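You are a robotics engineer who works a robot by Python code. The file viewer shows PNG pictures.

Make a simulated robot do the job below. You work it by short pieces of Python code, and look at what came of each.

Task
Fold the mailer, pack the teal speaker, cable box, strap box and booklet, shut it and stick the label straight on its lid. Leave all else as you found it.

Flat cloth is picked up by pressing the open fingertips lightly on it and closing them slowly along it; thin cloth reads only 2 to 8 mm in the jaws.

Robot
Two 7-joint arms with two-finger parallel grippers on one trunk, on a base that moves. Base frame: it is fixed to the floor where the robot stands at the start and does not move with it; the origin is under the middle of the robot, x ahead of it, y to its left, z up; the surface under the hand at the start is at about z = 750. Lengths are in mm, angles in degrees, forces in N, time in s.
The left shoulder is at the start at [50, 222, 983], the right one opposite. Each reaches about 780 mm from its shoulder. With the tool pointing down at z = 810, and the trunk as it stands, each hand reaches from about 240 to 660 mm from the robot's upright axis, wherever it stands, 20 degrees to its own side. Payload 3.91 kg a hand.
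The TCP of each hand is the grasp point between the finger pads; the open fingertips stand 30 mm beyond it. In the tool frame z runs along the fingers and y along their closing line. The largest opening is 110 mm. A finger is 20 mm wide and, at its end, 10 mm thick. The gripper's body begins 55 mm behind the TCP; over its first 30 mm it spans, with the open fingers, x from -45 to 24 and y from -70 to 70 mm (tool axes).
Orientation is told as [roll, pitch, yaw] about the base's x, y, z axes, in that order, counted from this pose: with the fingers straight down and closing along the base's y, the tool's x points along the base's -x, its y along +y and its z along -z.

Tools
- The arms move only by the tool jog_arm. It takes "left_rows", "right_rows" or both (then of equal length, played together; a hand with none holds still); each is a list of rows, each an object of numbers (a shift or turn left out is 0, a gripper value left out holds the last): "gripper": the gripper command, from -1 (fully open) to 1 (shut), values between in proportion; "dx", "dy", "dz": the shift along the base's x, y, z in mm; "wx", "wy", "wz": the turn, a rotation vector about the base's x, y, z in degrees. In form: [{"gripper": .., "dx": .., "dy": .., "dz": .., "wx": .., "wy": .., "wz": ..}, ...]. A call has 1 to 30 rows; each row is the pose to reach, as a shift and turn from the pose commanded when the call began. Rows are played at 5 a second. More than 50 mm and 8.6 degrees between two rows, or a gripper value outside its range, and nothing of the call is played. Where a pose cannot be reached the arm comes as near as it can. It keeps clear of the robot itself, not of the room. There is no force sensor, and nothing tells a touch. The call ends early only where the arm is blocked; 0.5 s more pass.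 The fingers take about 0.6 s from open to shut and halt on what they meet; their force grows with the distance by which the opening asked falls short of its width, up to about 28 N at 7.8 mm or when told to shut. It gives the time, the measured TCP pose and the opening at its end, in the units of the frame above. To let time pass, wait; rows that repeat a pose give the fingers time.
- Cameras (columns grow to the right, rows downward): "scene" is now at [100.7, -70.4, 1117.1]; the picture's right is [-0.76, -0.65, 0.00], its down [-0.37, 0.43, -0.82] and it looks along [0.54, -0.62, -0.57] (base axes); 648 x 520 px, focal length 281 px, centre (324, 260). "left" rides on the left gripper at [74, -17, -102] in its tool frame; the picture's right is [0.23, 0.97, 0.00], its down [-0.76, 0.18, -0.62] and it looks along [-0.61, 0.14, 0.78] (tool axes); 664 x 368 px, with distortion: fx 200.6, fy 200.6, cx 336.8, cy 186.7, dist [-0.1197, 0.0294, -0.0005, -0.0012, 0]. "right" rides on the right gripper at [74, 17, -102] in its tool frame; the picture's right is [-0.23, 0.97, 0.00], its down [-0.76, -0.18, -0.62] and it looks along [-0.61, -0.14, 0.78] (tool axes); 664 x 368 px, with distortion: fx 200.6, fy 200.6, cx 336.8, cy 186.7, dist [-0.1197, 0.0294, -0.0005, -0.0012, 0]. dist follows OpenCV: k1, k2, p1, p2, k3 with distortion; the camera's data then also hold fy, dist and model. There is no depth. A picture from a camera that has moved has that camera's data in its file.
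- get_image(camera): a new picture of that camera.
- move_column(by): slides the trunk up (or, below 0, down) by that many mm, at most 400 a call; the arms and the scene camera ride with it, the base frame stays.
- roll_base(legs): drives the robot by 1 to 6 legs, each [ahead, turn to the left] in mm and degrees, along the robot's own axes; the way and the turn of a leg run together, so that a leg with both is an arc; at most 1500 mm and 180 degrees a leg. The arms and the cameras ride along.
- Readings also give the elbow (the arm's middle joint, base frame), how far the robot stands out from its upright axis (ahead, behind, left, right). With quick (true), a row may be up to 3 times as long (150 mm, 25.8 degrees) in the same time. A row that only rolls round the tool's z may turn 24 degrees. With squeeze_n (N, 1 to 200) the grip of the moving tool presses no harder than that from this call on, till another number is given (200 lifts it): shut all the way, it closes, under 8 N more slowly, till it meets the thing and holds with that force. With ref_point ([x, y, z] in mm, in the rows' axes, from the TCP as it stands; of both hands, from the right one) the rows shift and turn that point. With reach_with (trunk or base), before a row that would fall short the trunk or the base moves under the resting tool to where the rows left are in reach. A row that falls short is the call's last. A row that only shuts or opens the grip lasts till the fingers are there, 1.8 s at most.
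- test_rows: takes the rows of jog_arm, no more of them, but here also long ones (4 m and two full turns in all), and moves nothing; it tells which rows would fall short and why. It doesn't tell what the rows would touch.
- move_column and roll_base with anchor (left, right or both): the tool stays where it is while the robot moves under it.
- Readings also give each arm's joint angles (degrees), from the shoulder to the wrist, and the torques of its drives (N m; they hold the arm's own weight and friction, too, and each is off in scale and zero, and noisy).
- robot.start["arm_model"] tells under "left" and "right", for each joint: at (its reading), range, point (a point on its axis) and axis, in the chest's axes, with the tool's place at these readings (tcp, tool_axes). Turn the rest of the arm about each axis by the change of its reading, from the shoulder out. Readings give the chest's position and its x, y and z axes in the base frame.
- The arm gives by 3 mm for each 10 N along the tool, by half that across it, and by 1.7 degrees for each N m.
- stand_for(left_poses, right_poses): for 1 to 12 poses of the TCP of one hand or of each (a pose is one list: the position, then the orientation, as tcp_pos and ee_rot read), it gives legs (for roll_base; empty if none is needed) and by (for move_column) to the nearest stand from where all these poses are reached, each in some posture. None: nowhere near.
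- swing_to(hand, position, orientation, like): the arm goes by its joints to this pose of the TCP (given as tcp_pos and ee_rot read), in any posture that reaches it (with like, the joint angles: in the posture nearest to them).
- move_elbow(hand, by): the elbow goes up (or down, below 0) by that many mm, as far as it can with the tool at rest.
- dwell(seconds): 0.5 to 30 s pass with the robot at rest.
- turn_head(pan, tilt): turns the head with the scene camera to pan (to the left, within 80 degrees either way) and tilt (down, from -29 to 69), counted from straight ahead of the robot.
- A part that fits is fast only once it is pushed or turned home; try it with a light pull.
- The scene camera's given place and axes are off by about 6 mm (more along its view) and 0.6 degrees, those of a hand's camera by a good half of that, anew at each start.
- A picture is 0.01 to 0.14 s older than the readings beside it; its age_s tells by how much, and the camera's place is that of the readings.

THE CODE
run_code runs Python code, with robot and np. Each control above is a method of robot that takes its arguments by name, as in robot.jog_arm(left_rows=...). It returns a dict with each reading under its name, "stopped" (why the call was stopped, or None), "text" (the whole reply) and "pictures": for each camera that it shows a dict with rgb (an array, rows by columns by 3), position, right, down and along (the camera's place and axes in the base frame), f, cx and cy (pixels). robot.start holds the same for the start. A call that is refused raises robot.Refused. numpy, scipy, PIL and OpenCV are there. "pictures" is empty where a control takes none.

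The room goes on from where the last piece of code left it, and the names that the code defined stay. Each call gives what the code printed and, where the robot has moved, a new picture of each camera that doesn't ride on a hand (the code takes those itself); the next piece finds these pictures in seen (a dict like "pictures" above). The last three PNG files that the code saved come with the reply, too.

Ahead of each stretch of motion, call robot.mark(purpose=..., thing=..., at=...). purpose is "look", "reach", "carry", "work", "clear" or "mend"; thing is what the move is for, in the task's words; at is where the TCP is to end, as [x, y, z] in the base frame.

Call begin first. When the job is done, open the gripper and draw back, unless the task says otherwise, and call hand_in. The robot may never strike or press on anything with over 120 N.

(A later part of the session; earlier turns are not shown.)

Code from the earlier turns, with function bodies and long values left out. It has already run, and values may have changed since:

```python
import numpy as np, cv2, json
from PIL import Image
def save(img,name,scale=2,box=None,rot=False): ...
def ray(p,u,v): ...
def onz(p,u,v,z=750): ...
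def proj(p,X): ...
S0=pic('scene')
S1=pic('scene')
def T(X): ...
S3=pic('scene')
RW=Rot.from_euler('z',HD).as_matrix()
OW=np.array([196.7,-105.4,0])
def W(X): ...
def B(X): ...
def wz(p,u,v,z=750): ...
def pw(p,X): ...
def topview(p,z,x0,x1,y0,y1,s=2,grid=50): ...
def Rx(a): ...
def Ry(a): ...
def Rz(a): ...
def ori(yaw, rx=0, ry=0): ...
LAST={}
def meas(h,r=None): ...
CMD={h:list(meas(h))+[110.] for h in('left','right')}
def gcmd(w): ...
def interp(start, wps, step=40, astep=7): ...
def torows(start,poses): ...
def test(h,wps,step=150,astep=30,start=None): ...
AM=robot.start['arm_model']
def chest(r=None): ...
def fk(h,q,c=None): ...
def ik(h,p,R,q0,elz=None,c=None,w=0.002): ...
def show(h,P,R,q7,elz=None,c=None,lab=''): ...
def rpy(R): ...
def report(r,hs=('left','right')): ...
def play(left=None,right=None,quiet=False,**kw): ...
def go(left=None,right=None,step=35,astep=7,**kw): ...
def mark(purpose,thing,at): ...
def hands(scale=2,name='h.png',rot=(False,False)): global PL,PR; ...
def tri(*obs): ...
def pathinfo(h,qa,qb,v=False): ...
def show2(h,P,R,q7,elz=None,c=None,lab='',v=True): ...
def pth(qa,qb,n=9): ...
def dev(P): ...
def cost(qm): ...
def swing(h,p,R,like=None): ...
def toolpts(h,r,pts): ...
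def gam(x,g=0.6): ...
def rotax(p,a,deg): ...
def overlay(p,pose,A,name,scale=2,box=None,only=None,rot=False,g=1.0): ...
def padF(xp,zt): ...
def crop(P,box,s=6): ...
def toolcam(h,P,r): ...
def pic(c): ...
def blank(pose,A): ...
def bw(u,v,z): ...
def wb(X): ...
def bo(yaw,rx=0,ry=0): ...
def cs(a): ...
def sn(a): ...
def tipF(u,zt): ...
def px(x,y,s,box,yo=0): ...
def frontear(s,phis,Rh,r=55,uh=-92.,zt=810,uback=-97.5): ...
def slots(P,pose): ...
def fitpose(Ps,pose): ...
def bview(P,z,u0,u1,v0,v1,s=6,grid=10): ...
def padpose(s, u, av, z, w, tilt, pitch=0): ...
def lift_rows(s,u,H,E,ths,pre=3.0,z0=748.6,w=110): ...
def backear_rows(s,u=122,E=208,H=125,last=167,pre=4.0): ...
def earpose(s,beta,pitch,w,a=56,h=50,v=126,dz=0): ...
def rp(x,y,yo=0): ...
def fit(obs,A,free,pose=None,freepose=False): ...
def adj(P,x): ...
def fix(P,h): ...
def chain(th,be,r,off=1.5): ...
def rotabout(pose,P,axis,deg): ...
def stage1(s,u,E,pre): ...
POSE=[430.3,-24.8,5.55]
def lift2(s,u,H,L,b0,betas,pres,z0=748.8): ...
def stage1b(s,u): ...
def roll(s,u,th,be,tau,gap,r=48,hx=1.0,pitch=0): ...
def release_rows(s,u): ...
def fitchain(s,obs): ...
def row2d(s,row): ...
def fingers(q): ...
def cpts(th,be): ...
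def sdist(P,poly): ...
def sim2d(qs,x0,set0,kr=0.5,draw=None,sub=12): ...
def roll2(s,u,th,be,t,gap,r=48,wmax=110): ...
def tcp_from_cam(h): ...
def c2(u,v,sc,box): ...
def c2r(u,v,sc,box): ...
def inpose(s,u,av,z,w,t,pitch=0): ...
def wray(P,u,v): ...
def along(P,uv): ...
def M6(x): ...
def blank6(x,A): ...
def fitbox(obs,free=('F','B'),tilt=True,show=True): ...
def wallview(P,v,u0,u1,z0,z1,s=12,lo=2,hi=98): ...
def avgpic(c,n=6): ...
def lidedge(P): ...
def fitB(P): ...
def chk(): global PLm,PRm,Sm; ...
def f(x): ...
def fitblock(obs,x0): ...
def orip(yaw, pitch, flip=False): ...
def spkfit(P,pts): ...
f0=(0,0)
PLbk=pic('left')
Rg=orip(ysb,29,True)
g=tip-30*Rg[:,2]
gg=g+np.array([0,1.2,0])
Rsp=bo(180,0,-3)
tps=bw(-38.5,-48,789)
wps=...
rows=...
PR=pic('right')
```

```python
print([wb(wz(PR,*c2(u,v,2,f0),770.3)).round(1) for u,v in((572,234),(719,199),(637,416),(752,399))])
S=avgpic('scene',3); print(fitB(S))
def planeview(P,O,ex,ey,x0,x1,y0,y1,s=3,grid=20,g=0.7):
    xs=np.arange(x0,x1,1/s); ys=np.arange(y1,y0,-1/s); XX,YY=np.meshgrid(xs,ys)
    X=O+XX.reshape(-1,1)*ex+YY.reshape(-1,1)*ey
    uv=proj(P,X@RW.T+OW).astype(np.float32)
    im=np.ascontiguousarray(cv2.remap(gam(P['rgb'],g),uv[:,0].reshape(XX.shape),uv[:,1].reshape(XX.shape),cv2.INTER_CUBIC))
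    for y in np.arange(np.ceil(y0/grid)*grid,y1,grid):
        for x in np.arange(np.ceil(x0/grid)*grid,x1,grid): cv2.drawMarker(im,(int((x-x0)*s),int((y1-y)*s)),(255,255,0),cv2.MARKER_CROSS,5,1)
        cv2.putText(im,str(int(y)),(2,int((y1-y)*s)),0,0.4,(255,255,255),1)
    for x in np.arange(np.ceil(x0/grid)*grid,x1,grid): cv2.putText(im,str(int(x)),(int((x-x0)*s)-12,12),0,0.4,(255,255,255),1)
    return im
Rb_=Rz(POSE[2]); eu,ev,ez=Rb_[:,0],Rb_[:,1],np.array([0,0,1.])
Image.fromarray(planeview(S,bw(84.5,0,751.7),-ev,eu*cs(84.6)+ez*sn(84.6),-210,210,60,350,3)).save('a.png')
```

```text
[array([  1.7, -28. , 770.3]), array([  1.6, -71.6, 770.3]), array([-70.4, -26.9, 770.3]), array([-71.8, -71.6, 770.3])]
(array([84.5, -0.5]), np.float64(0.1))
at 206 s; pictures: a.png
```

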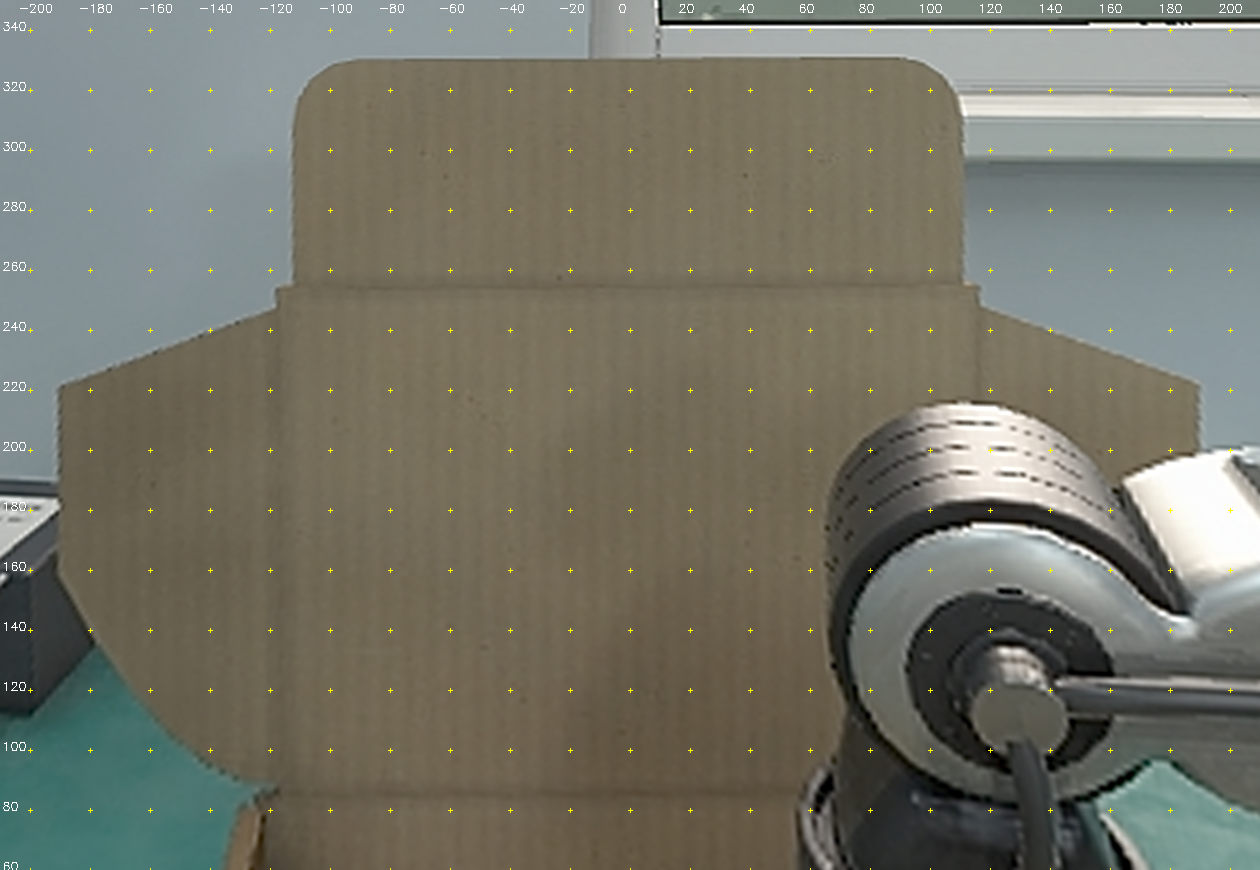

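```python
LH=np.array([94.,836.8])
def lidaxes(al):
    Rb_=Rz(POSE[2]); eu,ev=Rb_[:,0],Rb_[:,1]
    return bw(LH[0],0.3,LH[1]),-eu*cs(al)+ez*sn(al),-eu*sn(al)-ez*cs(al),ev
def wingpose(s,al,om,w,gam_=45,sg=111,hg=61,back=0):
    O,es,eh,ev=lidaxes(al); d=s*ev*cs(om)+eh*sn(om)
    z=-(cs(gam_)*es+sn(gam_)*d); x=sn(gam_)*es-cs(gam_)*d
    return (O+sg*es+s*116.5*ev+hg*d-back*z,np.c_[x,np.cross(z,x),z],float(w))
def simik(h,ps,q=None,every=1):
    q=np.array(LAST['r'][h+'_joint angles'],float) if q is None else q
    for i,(p,R,w) in enumerate(ps):
        q,e,el=ik(h,p,R,q)
        if i%every==0 or i==len(ps)-1: print(h[0],p.round(0),q.round(0),round(e,1),'el',el.round(0),'wr',fk(h,q)[2][5].round(0))
    return q
seq=lambda s:[wingpose(s,95.4,0,30,back=70),wingpose(s,95.4,0,30)]+[wingpose(s,95.4,o,0) for o in(22,45,68,90)]+[wingpose(s,a,90,0) for a in(80,65,50)]+[wingpose(s,50,90,14,back=60)]
pre_r=[(bw(-40,-52,895),Rsp,50.),(bw(-10,-190,960),bo(225,20,0),35.)]
print(test('right',pre_r+seq(-1),100,20)[:300])
q=simik('right',interp(CMD['right'],pre_r,200,30)+seq(-1))
print(test('left',[(np.array([372,450,900.]),ori(150),30.)]+seq(1),100,20)[:300])
q=simik('left',interp(CMD['left'],[(np.array([372,450,900.]),ori(150),30.),seq(1)[0]],200,30)+seq(1)[1:])
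```

```text
right hand would fall short: row 19, 20, 21 (row 19: joint 4 at its end (1 is at the shoulder); short by 9.0 mm and 4.0 degrees; the last pose is in reach with the trunk moved by 150.0 mm; with reach_with the robot looks for a place from which the rows are in reach)
r [388. -85. 895.] [100.  32. -82. 109. -80.  99.  73.] 0.0 el [ 306. -361. 1031.] wr [ 378.  -86. 1085.]
r [ 410. -152.  928.] [ 98.  46. -74. 107. -76.  98.  36.] 0.0 el [ 265. -422. 1017.] wr [ 402. -187. 1114.]
r [ 432. -220.  960.] [ 95.  53. -67.  95. -68. 104.  -2.] 0.0 el [ 240. -447. 1007.] wr [ 439. -284. 1139.]
r [ 554. -244.  997.] [ 98.  29. -61.  31. -66. 114. -74.] 0.0 el [ 312. -351. 1029.] wr [ 581. -376. 1130.]
r [ 545. -195.  947.] [ 88.  34. -60.  52. -63. 103. -65.] 0.0 el [ 304. -374.  983.] wr [ 571. -327. 1081.]
r [ 522. -193.  949.] [ 84.  48. -59.  81. -67.  85. -37.] 0.0 el [ 258. -431.  969.] wr [ 497. -321. 1088.]
r [ 500. -182.  951.] [ 84.  56. -60. 101. -82.  74.  -4.] 0.0 el [ 230. -456.  972.] wr [ 428. -285. 1094.]
r [ 485. -163.  953.] [  87.   53.  -63.  114. -101.   79.   33.] 0.0 el [ 240. -449.  981.] wr [ 379. -224. 1098.]
r [ 478. -141.  953.] [  92.   43.  -68.  117. -115.   94.   63.] 0.0 el [ 277. -411.  997.] wr [ 357. -153. 1099.]
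r [ 449. -144.  936.] [  86.   50.  -70.  135. -134.   90.   73.] 0.0 el [ 253. -436.  973.] wr [ 294. -160. 1045.]
r [ 426. -146.  912.] [ 103.   53. -104.  144. -158.   82.   96.] 9.6 el [ 240. -445. 1022.] wr [ 258. -160.  980.]
r [ 410. -148.  883.] [ 127.   12. -147.  144. -164.  101.  150.] 28.7 el [ 291. -274. 1146.] wr [ 230. -127.  904.]
r [ 351. -154.  888.] [ 125.   -9. -147.  144. -144.  115.  171.] 63.1 el [ 296. -161. 1136.] wr [193. -98. 874.]
left hand would fall short: row 19 (row 19: joint 4, 6 at its end (1 is at the shoulder); short by 31.0 mm and 0.0 degrees; the last pose is in reach with the trunk moved by 50.0 mm; with reach_with the robot looks for a place from which the rows are in reach)
l [372. 488. 868.] [112.  87. -98.  97. -87.  99.  -5.] 0.0 el [ 81. 520. 992.] wr [ 361.  490. 1057.]
l [372. 450. 900.] [114.  82. -96.  99. -84. 107. -12.] 0.0 el [ 104.  516. 1005.] wr [ 372.  450. 1090.]
l [417. 369. 932.] [113.  74. -92.  95. -70.  98. -21.] 0.0 el [ 143.  504. 1021.] wr [ 401.  418. 1115.]
l [462. 289. 964.] [108.  63. -87.  87. -58.  91. -34.] 0.0 el [ 192.  481. 1030.] wr [ 446.  384. 1128.]
l [507. 208. 997.] [102.  49. -80.  72. -48.  88. -51.] 0.0 el [ 252.  436. 1030.] wr [ 506.  343. 1130.]
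l [508. 158. 947.] [ 97.  47. -82.  80. -50.  78. -48.] 0.0 el [ 262.  429. 1012.] wr [ 507.  293. 1081.]
l [486. 151. 949.] [102.  56. -86. 101. -64.  63. -16.] 0.0 el [ 227.  459. 1022.] wr [ 436.  271. 1088.]
l [467. 136. 951.] [108.  56. -88. 115. -87.  61.  26.] 0.0 el [ 222.  460. 1038.] wr [ 376.  222. 1094.]
l [456. 114. 953.] [ 112.   46.  -91.  121. -103.   74.   64.] 0.0 el [ 251.  426. 1066.] wr [ 340.  153. 1098.]
l [454.  91. 953.] [ 116.   32.  -94.  117. -105.   89.   91.] 0.0 el [ 285.  363. 1097.] wr [ 333.   79. 1100.]
l [425.  88. 936.] [ 115.   30.  -99.  132. -124.   95.  107.] 0.0 el [ 291.  356. 1093.] wr [ 270.   72. 1045.]
l [402.  86. 912.] [ 112.   23. -109.  140. -144.  107.  121.] 0.0 el [ 312.  323. 1080.] wr [225.  67. 977.]
l [386.  84. 883.] [ 121.    0. -133.  141. -147.  115.  153.] 0.0 el [ 310.  209. 1123.] wr [198.  65. 899.]
l [327.  78. 888.] [ 130.  -18. -127.  144. -121.  115.  172.] 10.6 el [ 267.  114. 1152.] wr [143.  44. 901.]
at 206 s; pictures: scene
```

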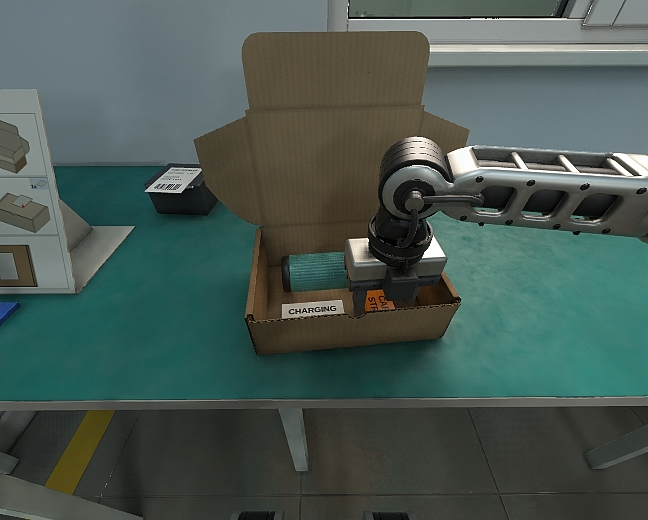

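```python
print(LAST['r']['trunk travel left (down, up)'])
def simik2(h,ps,q,c,show=True):
    worst=0; lo,hi=np.array(AM[h]['range']).T; mm=1e9
    for i,(p,R,w) in enumerate(ps):
        q,e,el=ik(h,p,R,q,c=c); worst=max(worst,e); mm=min(mm,np.min(np.minimum(q-lo,hi-q)))
        if show: print(h[0],p.round(0),q.round(0),round(e,1),'el',el.round(0),'wr',fk(h,q,c)[2][5].round(0))
    return q,round(worst,1),round(mm,1)
c0=chest()[0]
for dzc in(100,150,200):
  for gm in(35,45):
    sq=lambda s:[wingpose(s,95.4,0,30,gm,back=70),wingpose(s,95.4,0,30,gm)]+[wingpose(s,95.4,o,0,gm) for o in(22,45,68,90)]+[wingpose(s,a,90,0,gm) for a in(80,65,57,50)]
    a=simik2('right',sq(-1),np.array([88,34,-60,52,-63,103,-65.]),c0+[0,0,dzc],False); b=simik2('left',sq(1),np.array([102,49,-80,72,-48,88,-51.]),c0+[0,0,dzc],False)
    print(dzc,gm,a[0].round(0),a[1:],b[0].round(0),b[1:])
```

```text
[-223.0, 260.0]
100 35 [ 113.   13. -147.  139. -164.   98.  147.] (np.float64(34.4), np.float64(0.0)) [  99.    6. -135.  133. -161.  115.  145.] (np.float64(0.0), np.float64(0.0))
100 45 [ 108.    7. -147.  136. -164.  110.  152.] (np.float64(47.0), np.float64(0.0)) [ 107.  -13. -147.  130. -148.  115.  167.] (np.float64(6.1), np.float64(0.0))
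150 35 [ 103.   10. -147.  132. -164.  100.  148.] (np.float64(45.3), np.float64(0.0)) [  93.    1. -142.  127. -164.  114.  151.] (np.float64(0.0), np.float64(0.0))
150 45 [  98.    6. -147.  128. -164.  112.  152.] (np.float64(58.4), np.float64(0.0)) [  95.   -6. -147.  124. -160.  115.  158.] (np.float64(17.8), np.float64(0.0))
200 35 [  94.    8. -147.  124. -164.  101.  148.] (np.float64(55.9), np.float64(0.0)) [  87.   -3. -147.  118. -164.  112.  155.] (np.float64(3.8), np.float64(0.0))
200 45 [  90.    4. -147.  120. -164.  111.  152.] (np.float64(69.4), np.float64(0.0)) [  85.   -5. -147.  114. -164.  115.  155.] (np.float64(23.1), np.float64(0.0))
at 206 s; pictures: none, as the robot has not moved
```

```python
def wseq(s,gm,aend,sg=125,hg=60):
    f=lambda al,om,w,back=0:wingpose(s,al,om,w,gm,sg,hg,back)
    return [f(95.4,0,30,55),f(95.4,0,30)]+[f(95.4,o,0) for o in(22,45,68,90)]+[f(a,90,0) for a in(80,65,aend)]+[f(aend,90,16,52)]
for gm in(22,28,34):
  for aend in(50,56):
    print(gm,aend,'R',test('right',pre_r+wseq(-1,gm,aend),100,20)[:130])
    print(gm,aend,'L',test('left',[(np.array([372,450,900.]),ori(150),30.)]+wseq(1,gm,aend),100,20)[:130])
q=simik('right',interp(CMD['right'],pre_r,200,30)+wseq(-1,26,52))
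q=simik('left',interp(CMD['left'],[(np.array([372,450,900.]),ori(150),30.),wseq(1,26,52)[0]],200,30)+wseq(1,26,52)[1:])
```

```text
22 50 R right hand would fall short: row 20, 21 (row 20: joint 4 at its end (1 is at the shoulder); short by 17.0 mm and 7.0 degrees; the 
22 50 L left hand would fall short: row 19 (row 19: joint 4 at its end (1 is at the shoulder); short by 36.0 mm and 0.0 degrees; the last 
22 56 R right hand would fall short: row 20, 21 (row 20: joint 4 at its end (1 is at the shoulder); short by 3.0 mm and 1.0 degrees; the l
22 56 L every row is in reach
28 50 R right hand would fall short: row 20, 21 (row 20: joint 4 at its end (1 is at the shoulder); short by 25.0 mm and 10.0 degrees; the
28 50 L left hand would fall short: row 19 (row 19: joint 4 at its end (1 is at the shoulder); short by 45.0 mm and 0.0 degrees; the last 
28 56 R right hand would fall short: row 20, 21 (row 20: joint 4 at its end (1 is at the shoulder); short by 12.0 mm and 4.0 degrees; the 
28 56 L left hand would fall short: row 19 (row 19: joint 4 at its end (1 is at the shoulder); short by 26.0 mm and 0.0 degrees; the last 
34 50 R right hand would fall short: row 20, 21 (row 20: joint 4 at its end (1 is at the shoulder); short by 34.0 mm and 13.0 degrees; the
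34 50 L left hand would fall short: row 19 (row 19: joint 4 at its end (1 is at the shoulder); short by 49.0 mm and 0.0 degrees; the last 
34 56 R right hand would fall short: row 20, 21 (row 20: joint 4 at its end (1 is at the shoulder); short by 19.0 mm and 7.0 degrees; the 
34 56 L left hand would fall short: row 19 (row 19: joint 4 at its end (1 is at the shoulder); short by 40.0 mm and 0.0 degrees; the last 
r [388. -85. 895.] [100.  32. -82. 109. -80.  99.  73.] 0.0 el [ 306. -361. 1031.] wr [ 378.  -86. 1085.]
r [ 410. -152.  928.] [ 98.  46. -74. 107. -76.  98.  36.] 0.0 el [ 265. -422. 1017.] wr [ 402. -187. 1114.]
r [ 432. -220.  960.] [ 95.  53. -67.  95. -68. 104.  -2.] 0.0 el [ 240. -447. 1007.] wr [ 439. -284. 1139.]
r [ 553. -217. 1010.] [106.  24. -74.  34. -72. 115. -72.] 0.0 el [ 315. -325. 1063.] wr [ 578. -298. 1180.]
r [ 546. -194.  961.] [ 99.  30. -73.  51. -70. 107. -65.] 0.0 el [ 312. -351. 1029.] wr [ 570. -275. 1131.]
r [ 523. -192.  963.] [ 98.  40. -73.  73. -71.  97. -34.] 0.0 el [ 284. -398. 1022.] wr [ 516. -270. 1136.]
r [ 502. -181.  965.] [100.  45. -74.  88. -77.  91.  -3.] 0.0 el [ 266. -418. 1026.] wr [ 466. -244. 1141.]
r [ 487. -162.  966.] [103.  44. -77.  98. -85.  91.  28.] 0.0 el [ 267. -414. 1039.] wr [ 430. -200. 1144.]
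r [ 480. -140.  967.] [107.  38. -81. 100. -91.  96.  56.] 0.0 el [ 282. -389. 1056.] wr [ 414. -147. 1145.]
r [ 448. -144.  949.] [ 104.   47.  -80.  122. -105.   89.   68.] 0.0 el [ 257. -425. 1039.] wr [ 337. -155. 1103.]
r [ 421. -146.  925.] [  99.   53.  -83.  139. -126.   86.   80.] 0.0 el [ 239. -447. 1015.] wr [ 274. -162. 1044.]
r [ 404. -148.  898.] [ 107.   51. -105.  144. -146.   83.   96.] 21.3 el [ 242. -440. 1037.] wr [ 257. -155.  993.]
r [ 358. -153.  921.] [  73.   39.  -54.  144. -137.  115.   73.] 53.1 el [ 281. -395.  921.] wr [ 240. -139. 1047.]
l [372. 488. 868.] [112.  87. -98.  97. -87.  99.  -5.] 0.0 el [ 81. 520. 992.] wr [ 361.  490. 1057.]
l [372. 450. 900.] [114.  82. -96.  99. -84. 107. -12.] 0.0 el [ 104.  516. 1005.] wr [ 372.  450. 1090.]
l [442. 316. 955.] [112.  62. -90.  91. -68. 101. -23.] 0.0 el [ 192.  479. 1040.] wr [ 435.  360. 1140.]
l [ 511.  182. 1010.] [109.  37. -82.  66. -60. 100. -44.] 0.0 el [ 284.  387. 1065.] wr [ 519.  266. 1181.]
l [509. 157. 961.] [104.  38. -84.  74. -61.  92. -42.] 0.0 el [ 286.  392. 1043.] wr [ 517.  242. 1131.]
l [487. 151. 963.] [107.  44. -86.  89. -67.  84. -12.] 0.0 el [ 265.  416. 1052.] wr [ 465.  226. 1136.]
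l [469. 135. 965.] [112.  44. -89. 100. -75.  81.  20.] 0.0 el [ 258.  417. 1069.] wr [ 421.  190. 1141.]
l [458. 114. 966.] [117.  38. -93. 104. -81.  84.  51.] 0.0 el [ 267.  393. 1094.] wr [ 395.  139. 1144.]
l [456.  91. 967.] [121.  29. -96. 101. -82.  89.  77.] 0.0 el [ 281.  351. 1118.] wr [ 390.   85. 1145.]
l [423.  88. 949.] [122.  31. -98. 120. -98.  86.  94.] 0.0 el [ 273.  362. 1121.] wr [ 312.   77. 1103.]
l [397.  85. 925.] [ 121.   28. -103.  135. -116.   92.  113.] 0.0 el [ 282.  347. 1119.] wr [ 250.   70. 1044.]
l [380.  84. 898.] [ 118.   20. -111.  142. -133.  103.  129.] 0.0 el [ 305.  308. 1108.] wr [210.  66. 982.]
l [334.  79. 921.] [ 116.   14.  -98.  144. -120.  115.  131.] 12.3 el [ 313.  276. 1107.] wr [ 171.   45. 1009.]
at 206 s; pictures: scene
```

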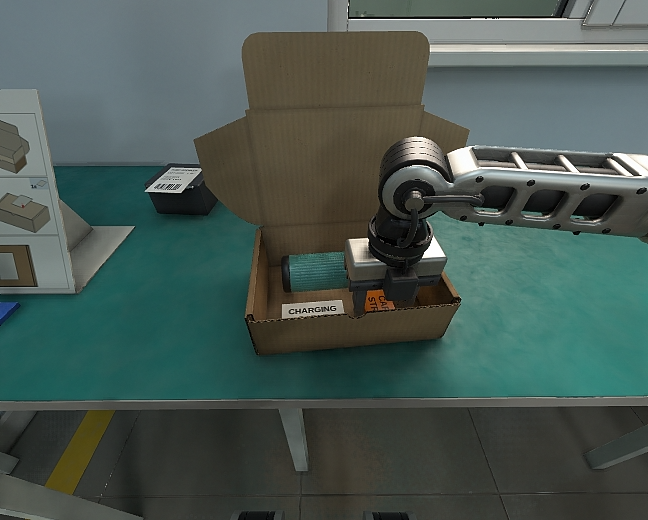

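```python
ims=[]
for P,c in((S,(178,188)),(S0,(232,190)),(S1,(447,222)),(S3,(258,170))):
    bx=(c[0]-42,c[1]-32,c[0]+42,c[1]+32); print(bx)
    ims.append(np.array(Image.fromarray(gam(P['rgb'],0.8)).crop(bx).resize((672,512),Image.LANCZOS)))
Image.fromarray(np.vstack([np.hstack(ims[:2]),np.hstack(ims[2:])])).save('a.png')
```

```text
(136, 156, 220, 220)
(190, 158, 274, 222)
(405, 190, 489, 254)
(216, 138, 300, 202)
at 206 s; pictures: a.png
```

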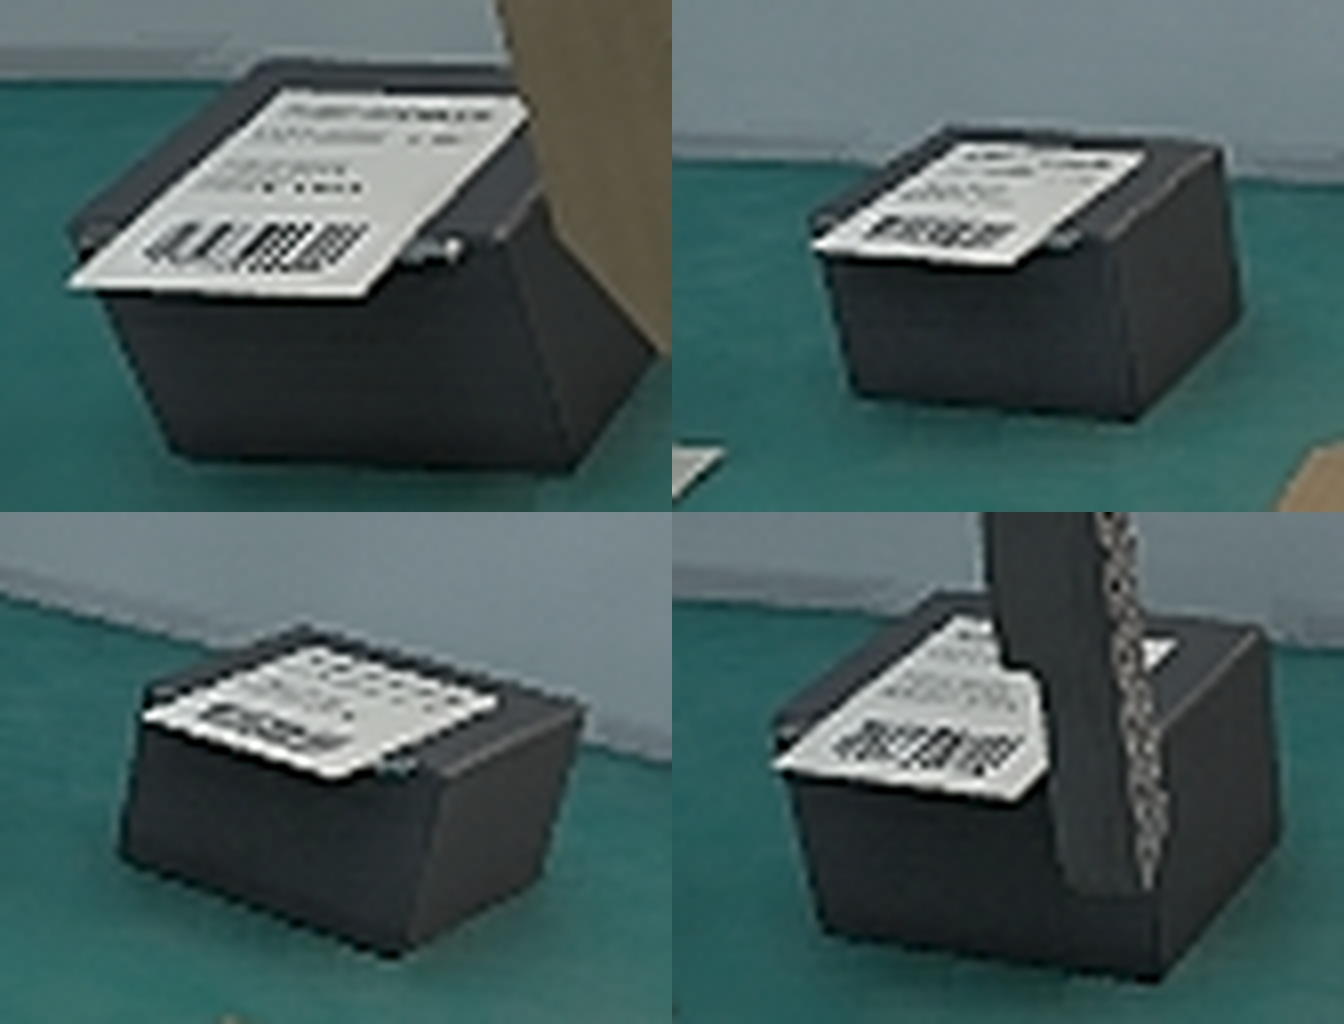

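```python
o1=lambda u,v:(S,*c2(u,v,8,(136,156))); o2=lambda u,v:(S0,*c2(u-672,v,8,(190,158))); o3=lambda u,v:(S1,*c2(u,v-512,8,(405,190))); o4=lambda u,v:(S3,*c2(u-672,v-512,8,(216,138)))
print('label nl',tri(o1(64,288),o2(808,249),o3(138,716),o4(770,767)))
print('label nr',tri(o1(367,297),o2(1016,267),o3(338,780),o4(1016,801)))
print('label fl',tri(o1(287,88),o2(962,143),o3(312,646),o4(955,617)))
print('label fr',tri(o1(535,97),o2(1150,153),o3(502,697),o4(1180,640)))
print('disp top nr',tri(o1(500,240),o2(1106,240),o3(443,778)))
print('disp top nl',tri(o1(70,222),o2(810,216),o3(146,690),o4(775,722)))
print('disp bot nr',tri(o1(574,470),o2(1138,420),o3(400,960),o4(1158,983)))
print('disp bot nl',tri(o1(180,460),o2(858,397),o3(120,853),o4(826,933)))
print('disp top fl',tri(o1(262,62),o2(948,126),o3(303,625),o4(938,594)))
print('bar r',tri(o1(455,250),o2(1075,240),o3(415,768)))
```

```text
label nl (array([635.5, 358.6, 826.7]), [0.3, 1.1, 0.8, 0.3])
label nr (array([632.5, 282.3, 825.6]), [0.5, 1.8, 1.2, 1.4])
label fl (array([749.5, 349.4, 828.1]), [0.7, 1.6, 1.5, 0.9])
label fr (array([733.6, 269.3, 832.9]), [1.8, 2.4, 1.1, 0.3])
disp top nr (array([662.5, 259.2, 825.2]), [0.8, 1.5, 1.0])
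disp top nl (array([675.7, 377.6, 822.6]), [1.4, 0.4, 0.7, 0.9])
disp bot nr (array([658.4, 257.3, 757.6]), [1.1, 1.5, 2.0, 1.7])
disp bot nl (array([664.5, 369.9, 758.3]), [0.4, 2.2, 2.1, 0.8])
disp top fl (array([756.2, 357.3, 832.6]), [0.7, 1.9, 1.8, 0.8])
bar r (array([643.3, 262.2, 832.6]), [0.5, 1.9, 1.4])
at 206 s; pictures: none, as the robot has not moved
```

```python
def wseq(s,gm,a0,aend,sg=120,hg=60):
    f=lambda al,om,w,back=0:wingpose(s,al,om,w,gm,sg,hg,back)
    pre=f(a0,0,70); pre=(pre[0]+s*45*lidaxes(a0)[3]+[0,0,10],pre[1],70.)
    return [pre,f(a0,0,70)]+[f(a0,o,0) for o in(22,45,68,90)]+[f(a,90,0) for a in(72,62,aend)]+[f(aend,90,16,52)]
for dx,dzc in((-90,0),(-110,0),(-110,50),(-130,50),(-130,100)):
  for gm in(26,35):
    c=c0+[dx,0,dzc]
    a=simik2('right',wseq(-1,gm,82,50),np.array([99,30,-73,51,-70,107,-65.]),c,False); b=simik2('left',wseq(1,gm,82,50),np.array([104,38,-84,74,-61,92,-42.]),c,False)
    print(dx,dzc,gm,a[0].round(0),[float(v) for v in a[1:]],b[0].round(0),[float(v) for v in b[1:]])
c=c0+[-110,0,0]
simik2('right',wseq(-1,30,82,50),np.array([99,30,-73,51,-70,107,-65.]),c); simik2('left',wseq(1,30,82,50),np.array([104,38,-84,74,-61,92,-42.]),c)
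print(fk('left',np.zeros(7),c0)[2].round(0))
```

```text
-90 0 26 [  86.   56.  -85.  141. -154.   81.   83.] [0.0, 3.0] [ 108.   25. -104.  135. -142.  103.  114.] [0.0, 9.0]
-90 0 35 [ 138.   32. -146.  143. -164.   73.  132.] [11.3, 0.0] [ 100.   24. -105.  137. -159.  112.  113.] [0.0, 1.3]
-110 0 26 [  97.   55.  -96.  137. -153.   76.   87.] [8.3, 5.8] [ 109.   26. -105.  131. -143.   99.  112.] [0.0, 12.5]
-110 0 35 [ 102.  -22.  -62.    2. -147.   97.   35.] [264.0, 0.0] [ 100.   25. -105.  133. -160.  108.  111.] [0.0, 0.8]
-110 50 26 [ 116.   46. -129.  136. -164.   69.  110.] [3.0, 0.0] [  98.   26. -107.  131. -155.  102.  112.] [0.0, 5.6]
-110 50 35 [ 129.   25. -147.  136. -164.   76.  137.] [23.0, 0.0] [ 103.   19. -120.  131. -161.  105.  125.] [0.0, 0.0]
-130 50 26 [  98.  -14.  -42.    2. -151.   93.   17.] [236.6, 0.0] [  98.   26. -107.  127. -155.   98.  111.] [0.0, 6.0]
-130 50 35 [ 128.   25. -147.  132. -164.   72.  135.] [189.4, 0.0] [ 104.   20. -121.  128. -161.  101.  123.] [0.0, 0.0]
-130 100 26 [  87.  -22.  -68.    2. -149.   87.   41.] [238.8, 0.0] [  93.   24. -114.  125. -162.   97.  116.] [0.0, 0.0]
-130 100 35 [ 119.   20. -147.  128. -164.   78.  138.] [192.1, 0.0] [ 105.   12. -133.  124. -162.   99.  136.] [0.0, 0.0]
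r [ 522. -241.  966.] [104.  15. -82.   8. -69. 100. -98.] 10.0 el [ 221. -279. 1055.] wr [ 495. -336. 1126.]
r [ 518. -197.  956.] [103.  11. -83.   8. -66. 100. -95.] 0.5 el [ 225. -258. 1051.] wr [ 504. -294. 1118.]
r [ 495. -195.  953.] [103.   8. -51.   2. -99. 100. -78.] 38.6 el [ 224. -246. 1062.] wr [ 502. -294. 1122.]
r [ 474. -184.  950.] [ 104.    5.  -26.    2. -129.  100.  -55.] 77.0 el [ 221. -239. 1072.] wr [ 502. -269. 1133.]
r [ 459. -165.  948.] [ 106.   -1.  -21.    2. -144.   99.  -27.] 104.6 el [ 219. -211. 1081.] wr [ 499. -212. 1150.]
r [ 452. -143.  947.] [ 107.   -8.  -32.    2. -147.   98.    4.] 112.9 el [ 213. -166. 1082.] wr [ 490. -130. 1157.]
r [ 434. -145.  932.] [ 106.   -9.  -33.    2. -147.   96.    5.] 149.6 el [ 214. -163. 1077.] wr [ 492. -123. 1147.]
r [ 419. -147.  915.] [ 104.  -10.  -35.    2. -148.   93.    7.] 184.7 el [ 216. -157. 1069.] wr [ 494. -112. 1131.]
r [ 406. -148.  890.] [ 101.  -14.  -44.    2. -149.   89.   18.] 223.6 el [ 215. -133. 1050.] wr [ 492.  -68. 1097.]
r [ 357. -153.  908.] [ 105.  -15.  -44.    2. -149.   99.   18.] 252.4 el [ 208. -129. 1068.] wr [ 481.  -60. 1133.]
l [476. 199. 966.] [103.  36. -83.  58. -66.  86. -60.] 0.0 el [ 184.  382. 1041.] wr [ 444.  291. 1129.]
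l [481. 154. 956.] [102.  31. -84.  59. -67.  82. -56.] 0.0 el [ 196.  362. 1039.] wr [ 448.  246. 1119.]
l [459. 148. 953.] [104.  40. -87.  81. -76.  70. -23.] 0.0 el [ 171.  400. 1040.] wr [ 392.  229. 1111.]
l [441. 133. 950.] [106.  42. -90.  95. -91.  67.  15.] 0.0 el [ 163.  407. 1048.] wr [ 345.  190. 1103.]
l [430. 111. 948.] [ 109.   36.  -92.  100. -104.   74.   50.] 0.0 el [ 176.  385. 1062.] wr [ 317.  135. 1099.]
l [428.  89. 947.] [ 110.   27.  -94.   97. -108.   84.   77.] 0.0 el [ 196.  340. 1076.] wr [ 312.   76. 1097.]
l [410.  87. 932.] [ 109.   29.  -97.  109. -121.   84.   88.] 0.0 el [ 194.  350. 1069.] wr [ 270.   72. 1060.]
l [395.  85. 915.] [ 107.   29. -101.  118. -136.   87.   99.] 0.0 el [ 197.  352. 1057.] wr [ 235.   68. 1015.]
l [381.  84. 890.] [ 103.   27. -108.  124. -155.   94.  109.] 0.0 el [ 206.  342. 1037.] wr [204.  65. 955.]
l [333.  79. 908.] [ 105.   25. -105.  133. -150.  103.  112.] 0.0 el [ 207.  334. 1048.] wr [155.  60. 973.]
[[ 48. 159. 982.]
 [ 48. 224. 982.]
 [ 48. 224. 893.]
 [ 68. 224. 684.]
 [ 48. 224. 592.]
 [ 48. 224. 396.]
 [ 48. 224. 341.]]
at 206 s; pictures: none, as the robot has not moved
```

```python
def labR(yaw,pitch=8):  # fingers forward, closing vertical, camera on the right
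    z=Rz(yaw)@np.array([cs(pitch),0,-sn(pitch)]); x=Rz(yaw)@np.array([0,-1.,0]); return np.c_[x,np.cross(z,x),z]
rng=np.random.default_rng(0); lo,hi=np.array(AM['left']['range']).T
def allik(h,p,R,c,n=40):
    out=[]; lo,hi=np.array(AM[h]['range']).T
    for i in range(n):
        q,e,el=ik(h,p,R,rng.uniform(lo,hi),c=c,w=0.0005)
        if e<0.5: out.append((q,el,np.min(np.minimum(q-lo,hi-q))))
    return sorted(out,key=lambda t:-t[2])
c=c0+[-100,0,0]
for name,p,R in(('pick',np.array([636,327,824.]),labR(-2)),('place',bw(-65,0,853),labR(9))):
    print(name)
    for q,el,m in allik('left',p,R,c)[:10]: print(q.round(0),el.round(0),round(m))
qe=simik2('left',wseq(1,24,82,50),np.array([104,38,-84,74,-61,92,-42.]),c,False)[0]; print(qe.round(0))
st=wseq(1,24,82,50)[-1]
path=interp(st,[(np.array([360,200,900.]),wingpose(1,50,90,0,30)[1],30.),(np.array([520,320,840.]),labR(-2),30.),(np.array([636,327,824.]),labR(-2),30.),(np.array([560,300,880.]),labR(0),0.),(np.array([400,100,880.]),labR(6),0.),(bw(-65,0,853),labR(9),0.)],80,20)
simik2('left',path,qe,c)
```

```text
pick
[ 46.  21. -14.  59.  29. -21.  86.] [163. 328. 804.] 44
[ 54.  34. -44.  59.  12. -15. 132.] [163. 378. 845.] 40
[ 46.   6.  13.  59.  31. -29.  54.] [175. 261. 792.] 29
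[ 58.  36. -53.  59.   4. -15. 146.] [165. 388. 859.] 26
[  94.   36. -130.   59.  148.   25.   61.] [199. 385. 987.] 16
[  45.   14.   -1.   59. -148.   25. -111.] [167. 296. 794.] 16
[  46.    9.    9.   59. -148.   28. -121.] [172. 272. 791.] 16
[  76.   41.  -91.   59.  -23.  -18. -157.] [178. 404. 924.] 15
[  88.   39. -116.   59.  149.   22.   48.] [190. 397. 964.] 15
[ 62. -14.  64.  59.  19. -41.  11.] [211. 168. 854.] 9
place
[ 37.  -3. -67. 107. 134.  97. -29.] [134. 190. 751.] 18
[ 32.  -5. -63. 107. -50. -92. 147.] [112. 178. 737.] 18
[  46.    0.  -74.  107.  -38. -103.  158.] [165. 205. 779.] 12
[  47.    0.  -75.  107.  -37. -104.  159.] [170. 207. 784.] 11
[ 104.   -8. -121.  107. -151.  108.   41.] [ 233.  164. 1043.] 7
[ 14. -17. -51. 107. 116.  74. -44.] [ 30. 123. 714.] 6
[ 102.   -7. -119.  107.   27. -109. -141.] [ 236.  170. 1033.] 6
[ 102.   -7. -119.  107.   27. -109. -141.] [ 237.  170. 1033.] 6
[ 13. -18. -49. 107. -66. -72. 134.] [ 21. 116. 714.] 5
[ 12. -19. -49. 107. -67. -71. 134.] [ 16. 112. 714.] 4
[ 110.   26. -104.  133. -139.   99.  113.]
l [347. 139. 906.] [ 111.   39. -111.  138. -149.   93.  109.] 0.0 el [ 176.  399. 1061.] wr [174. 121. 981.]
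l [360. 200. 900.] [ 111.   54. -117.  140. -160.   83.  104.] 0.0 el [ 127.  454. 1042.] wr [182. 182. 965.]
l [392. 224. 888.] [ 132.   42. -147.  133. -164.   72.  107.] 3.6 el [ 129.  415. 1123.] wr [213. 202. 947.]
l [424. 248. 876.] [ 130.   43. -147.  126. -164.   66.   86.] 18.5 el [ 131.  419. 1113.] wr [247. 218. 942.]
l [456. 272. 864.] [  25.  -23.   29.  118. -164.   59.  -96.] 17.9 el [ 79. 117. 737.] wr [266. 278. 885.]
l [488. 296. 852.] [  26.  -13.   25.  109. -164.   54. -106.] 2.9 el [ 92. 165. 728.] wr [300. 296. 880.]
l [520. 320. 840.] [  27.   -1.   20.   98. -156.   48. -120.] 0.0 el [101. 225. 726.] wr [332. 326. 866.]
l [578. 324. 832.] [  36.    1.   19.   81. -154.   40. -123.] 0.0 el [138. 237. 753.] wr [390. 330. 858.]
l [636. 327. 824.] [  47.    4.   17.   59. -149.   30. -129.] 0.0 el [177. 252. 793.] wr [448. 333. 850.]
l [598. 314. 852.] [  41.   -1.   20.   77. -160.   40. -122.] 0.0 el [158. 225. 771.] wr [410. 317. 878.]
l [560. 300. 880.] [  35.    7.    8.   91. -164.   45. -102.] 2.8 el [132. 262. 751.] wr [372. 303. 906.]
l [520. 250. 880.] [  34.  -23.   29.  103. -164.   50. -136.] 18.2 el [117. 117. 761.] wr [330. 262. 889.]
l [480. 200. 880.] [  22.  -23.   18.  113. -164.   48. -128.] 32.6 el [ 69. 113. 733.] wr [291. 225. 879.]
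l [440. 150. 880.] [  11.  -23.    8.  120. -164.   44. -125.] 49.7 el [ 20. 110. 716.] wr [253. 191. 867.]
l [400. 100. 880.] [   0.  -23.   -2.  125. -164.   37. -125.] 67.9 el [-31. 107. 708.] wr [215. 156. 851.]
l [379.  32. 866.] [  -9.  -23.  -14.  120. -164.   19. -129.] 86.6 el [-74. 103. 710.] wr [196.  96. 813.]
l [358. -36. 853.] [ -14.  -23.  -24.  113. -164.    3. -134.] 102.7 el [-101.  100.  715.] wr [173.  33. 779.]
at 206 s; pictures: none, as the robot has not moved
```

```python
wps=[(bw(-40,-50,885),Rsp,54.),(bw(-15,-150,945),bo(215,8,-2),60.),(bw(20,-240,962),bo(250,16,-5),70.)]
mark('clear','strap box',wps[-1][0])
r=go(right=wps,step=42,astep=8)
cs_=[wz(PLbk,*c2(u,v,2,f0),756.2) for u,v in((567,174),(781,221),(748,329),(554,290))]; print(np.round(cs_,1))
cb=np.mean(cs_,0); d_=(cs_[0]+cs_[3]-cs_[1]-cs_[2])/2; ybk=np.degrees(np.arctan2(d_[1],d_[0]))-90; print(cb,ybk,np.linalg.norm(d_))
Rb=Rz(ybk)@ori(180,0,-5); gb=np.array([cb[0],cb[1],751.6])-30*Rb[:,2]
mark('reach','booklet',gb)
r=go(left=[(gb+[-2,1,18],Rb,110.)],step=25)
e=meas('left')[0]-CMD['left'][0]; print(e)
PL=pic('left'); save(PL['rgb'],'l.png',2)
```

```text
left at [372.7 524.3 834.8] err [ 0.7 -2.7 -0.2] rot err [ 0.1 -0.  -0.1] w 108.0 q [109, 91, -101, 94, -90, 91, 3] el [ 64. 520. 984.]
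right at [ 467.1 -267.4  961.5] err [-0.1 -1.3 -0.5] rot err [-0.   0.1  0.2] w 70.7 q [95, 53, -66, 87, -76, 106, -37] el [ 237. -448. 1010.]
t 209.1 chest [ -2.4   1.7 982. ] stopped None
[[410.1 576.7 756.2]
 [411.6 478.5 756.2]
 [355.4 476.6 756.2]
 [355.5 577.5 756.2]]
[383.15776326 527.30325878 756.2       ] 0.42530016636138157 99.5675962702003
left at [378.2 528.7 799.8] err [-0.3  0.4  0.3] rot err [ 0.1 -0.1  0.1] w 108.0 q [104, 89, -103, 91, -90, 86, 3] el [ 76. 523. 981.]
right at [ 466.8 -267.1  961.7] err [-0.4 -1.  -0.3] rot err [-0.2 -0.1 -0.1] w 70.7 q [95, 53, -66, 87, -76, 106, -37] el [ 237. -448. 1010.]
t 210.0 chest [ -2.4   1.6 982.1] stopped None
[-0.33201534  0.36958772  0.31415906]
at 210 s; pictures: scene, l.png
```

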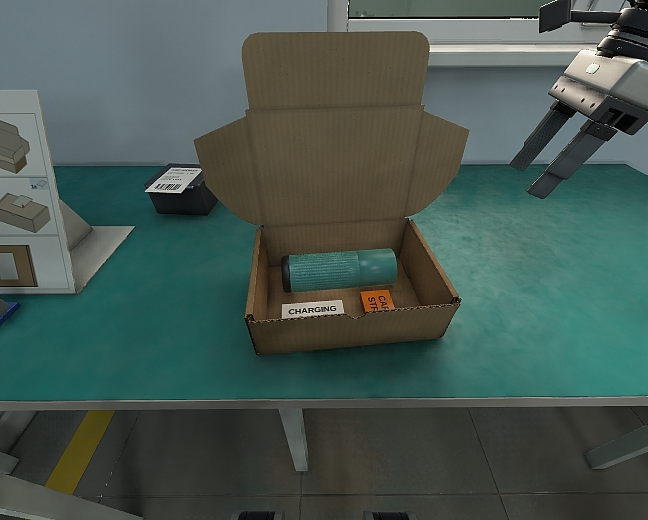

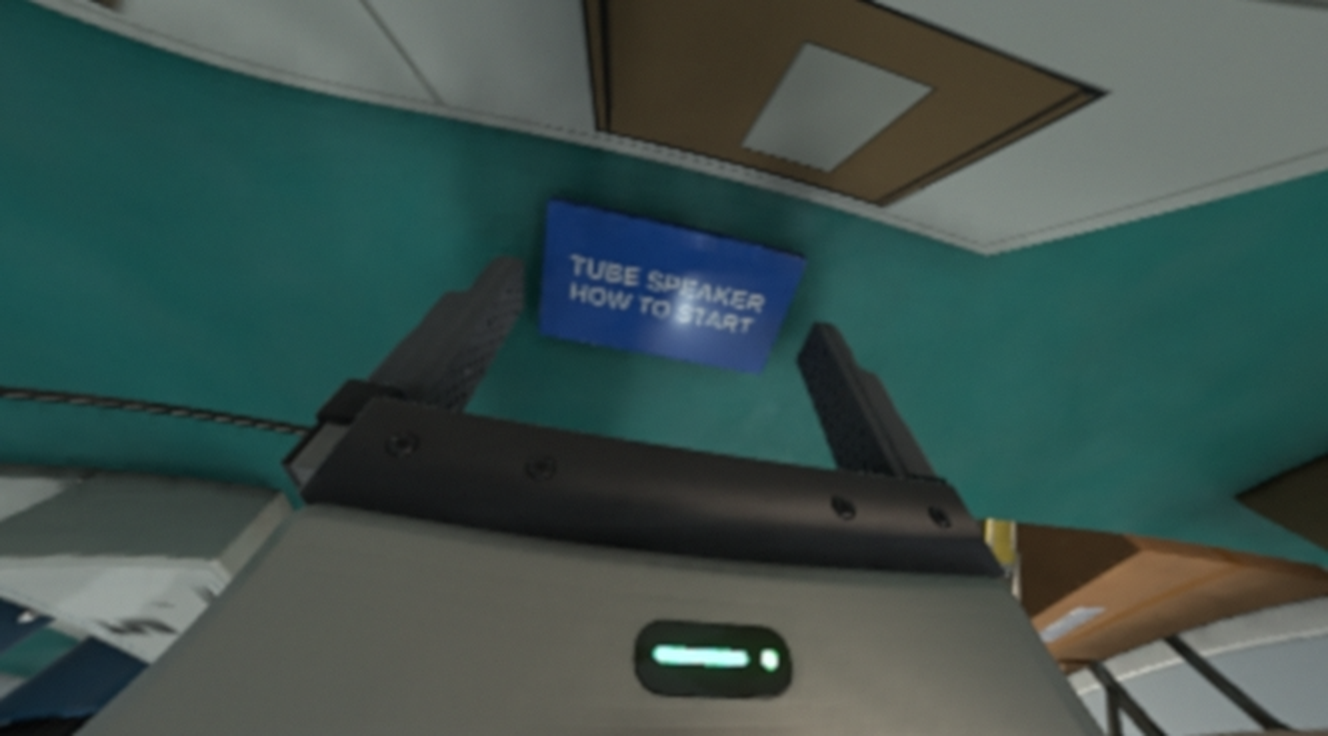

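```python
cs2=[wz(PL,*c2(u,v,2,f0),756.2) for u,v in((549,200),(806,257),(763,374),(540,331))]; print(np.round(cs2,1),np.mean(cs2,0))
ft=toolpts('left',LAST['r'],[[0,-54,30],[0,54,30]]); print(ft.round(1))
cb=np.mean(cs2,0); gb=np.array([cb[0],cb[1],751.4])-30*Rb[:,2]
if abs(cb[1]-527.3)<2.5:
    r=go(left=[(gb+[0,0,7],Rb,110.,1),(gb,Rb,110.,1),(gb,Rb,110.,1),(gb,Rb,93.,1)])
    PL=pic('left'); save(PL['rgb'],'l.png',2)
```

```text
[[410.7 577.1 756.2]
 [412.2 476.9 756.2]
 [355.8 474.7 756.2]
 [355.6 576.7 756.2]] [383.5952459  526.35284114 756.2       ]
[[380.4 582.7 770. ]
 [381.4 474.7 769.8]]
left at [382.4 526.6 781.2] err [ 1.4  0.3 -0.1] rot err [ 0.1 -0.1  0.1] w 98.8 q [102, 88, -105, 91, -90, 82, 3] el [ 75. 523. 985.]
right at [ 466.8 -267.1  961.6] err [-0.4 -1.  -0.4] rot err [-0.1  0.1 -0. ] w 70.7 q [95, 53, -66, 87, -76, 106, -37] el [ 237. -448. 1010.]
t 211.4 chest [ -2.4   1.6 982. ] stopped None
at 211 s; pictures: scene, l.png
```

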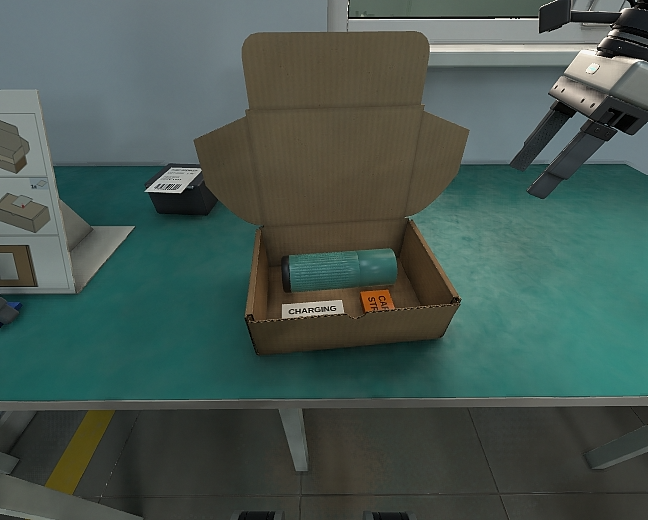

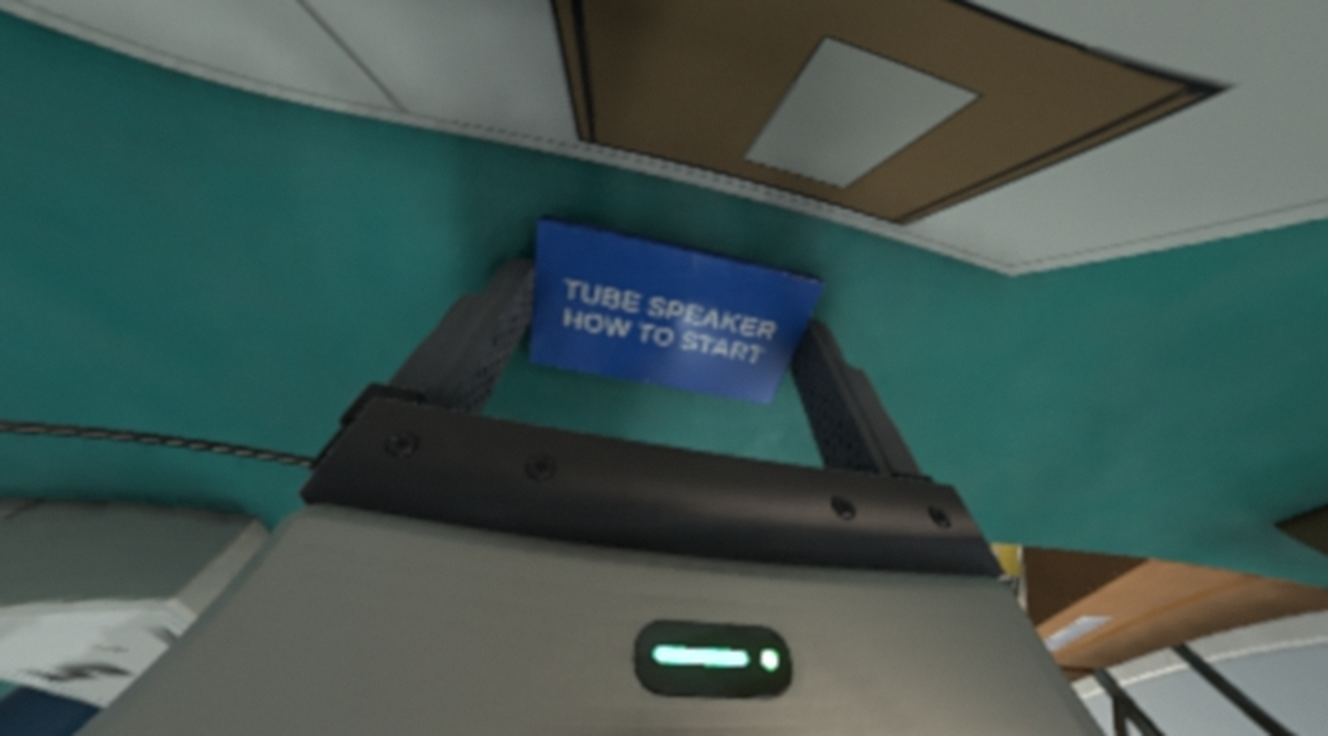

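```python
Rbp=bo(180,0,-5); tpb=bw(-38.5,39,804.8)
wps=[(gb+[-2,0,14],Rb,93.,1),(np.array([368,480,850.]),Rb,93.),(np.array([362,300,890.]),ori(183,0,-5),93.),(bw(-40,75,892),Rbp,93.),(bw(-39,41,858),Rbp,93.)]
print(test('left',wps+[(tpb,Rbp,93.)],60,15))
mark('carry','booklet',tpb)
r=go(left=wps,step=42)
PL=pic('left'); save(PL['rgb'],'l.png',2)
```

```text
every row is in reach
left at [379.5   8.3 857.5] err [ 0.2  1.  -0.5] rot err [ 0.2  0.  -0.2] w 98.8 q [108, 17, -96, 105, -79, 85, 92] el [ 325.  290. 1067.]
right at [ 466.9 -267.   961.7] err [-0.3 -0.8 -0.3] rot err [-0.1  0.1  0.1] w 70.7 q [97, 54, -68, 87, -75, 105, -37] el [ 237. -449. 1011.]
t 215.3 chest [ -3.6   2.  980.4] stopped None
at 215 s; pictures: scene, l.png
```

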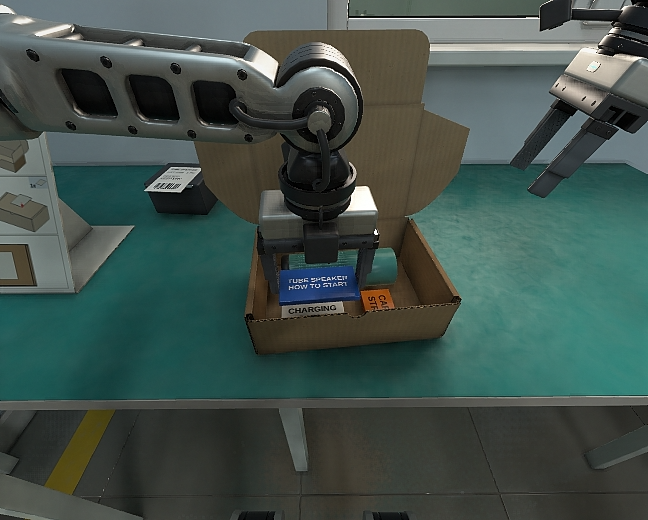

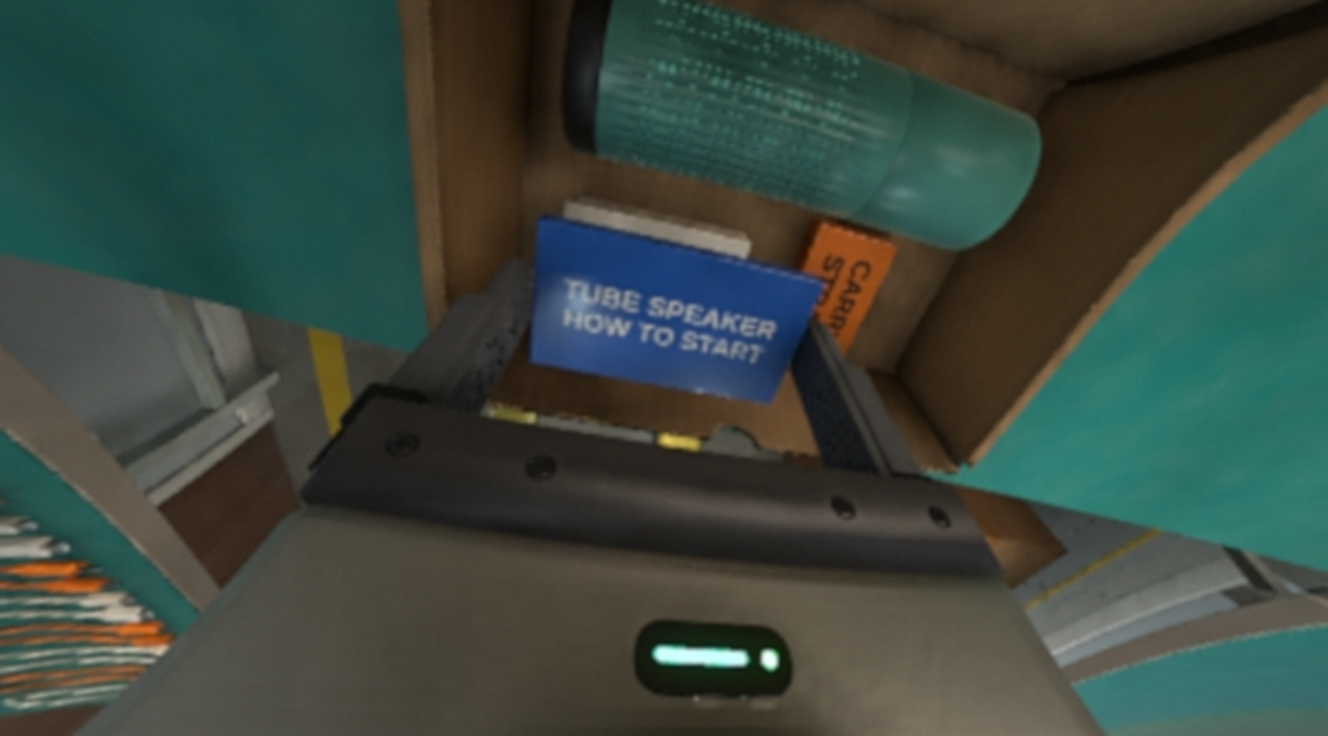

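```python
r=go(left=[(tpb+[0,0,22],Rbp,93.),(tpb+[0,0,5],Rbp,93.),(tpb,Rbp,93.,1),(tpb,Rbp,110.,1)],step=32)
wps=[(bw(-39,40,880),Rbp,110.),(bw(-15,150,945),bo(145,-8,-2),85.),(bw(30,235,962),bo(105,-18,-6),70.)]
mark('clear','booklet',wps[-1][0])
r=go(left=wps,step=42,astep=8)
S=pic('scene'); save(S['rgb'],'s.png',4,box=(220,190,480,370))
```

```text
left at [380.8   2.5 803.1] err [ 0.7 -2.8 -1.7] rot err [ 0.2  0.2 -0.2] w 110.0 q [103, 16, -101, 105, -85, 80, 94] el [ 332.  286. 1042.]
right at [ 466.8 -267.1  961.6] err [-0.4 -1.  -0.4] rot err [-0.1  0.  -0.1] w 70.7 q [97, 54, -68, 87, -75, 105, -37] el [ 237. -449. 1011.]
t 216.4 chest [ -3.6   2.  980.4] stopped None
left at [427.5 206.1 962.4] err [-0.4 -1.2  0.4] rot err [ 0.  -0.1 -0. ] w 70.2 q [105, 56, -78, 104, -70, 93, -18] el [ 224.  461. 1030.]
right at [ 466.8 -267.1  961.7] err [-0.4 -1.  -0.3] rot err [-0.1  0.  -0.1] w 70.7 q [97, 54, -68, 87, -75, 105, -37] el [ 235. -451. 1010.]
t 219.7 chest [ -3.6   2.  980.6] stopped None
at 220 s; pictures: scene, s.png
```

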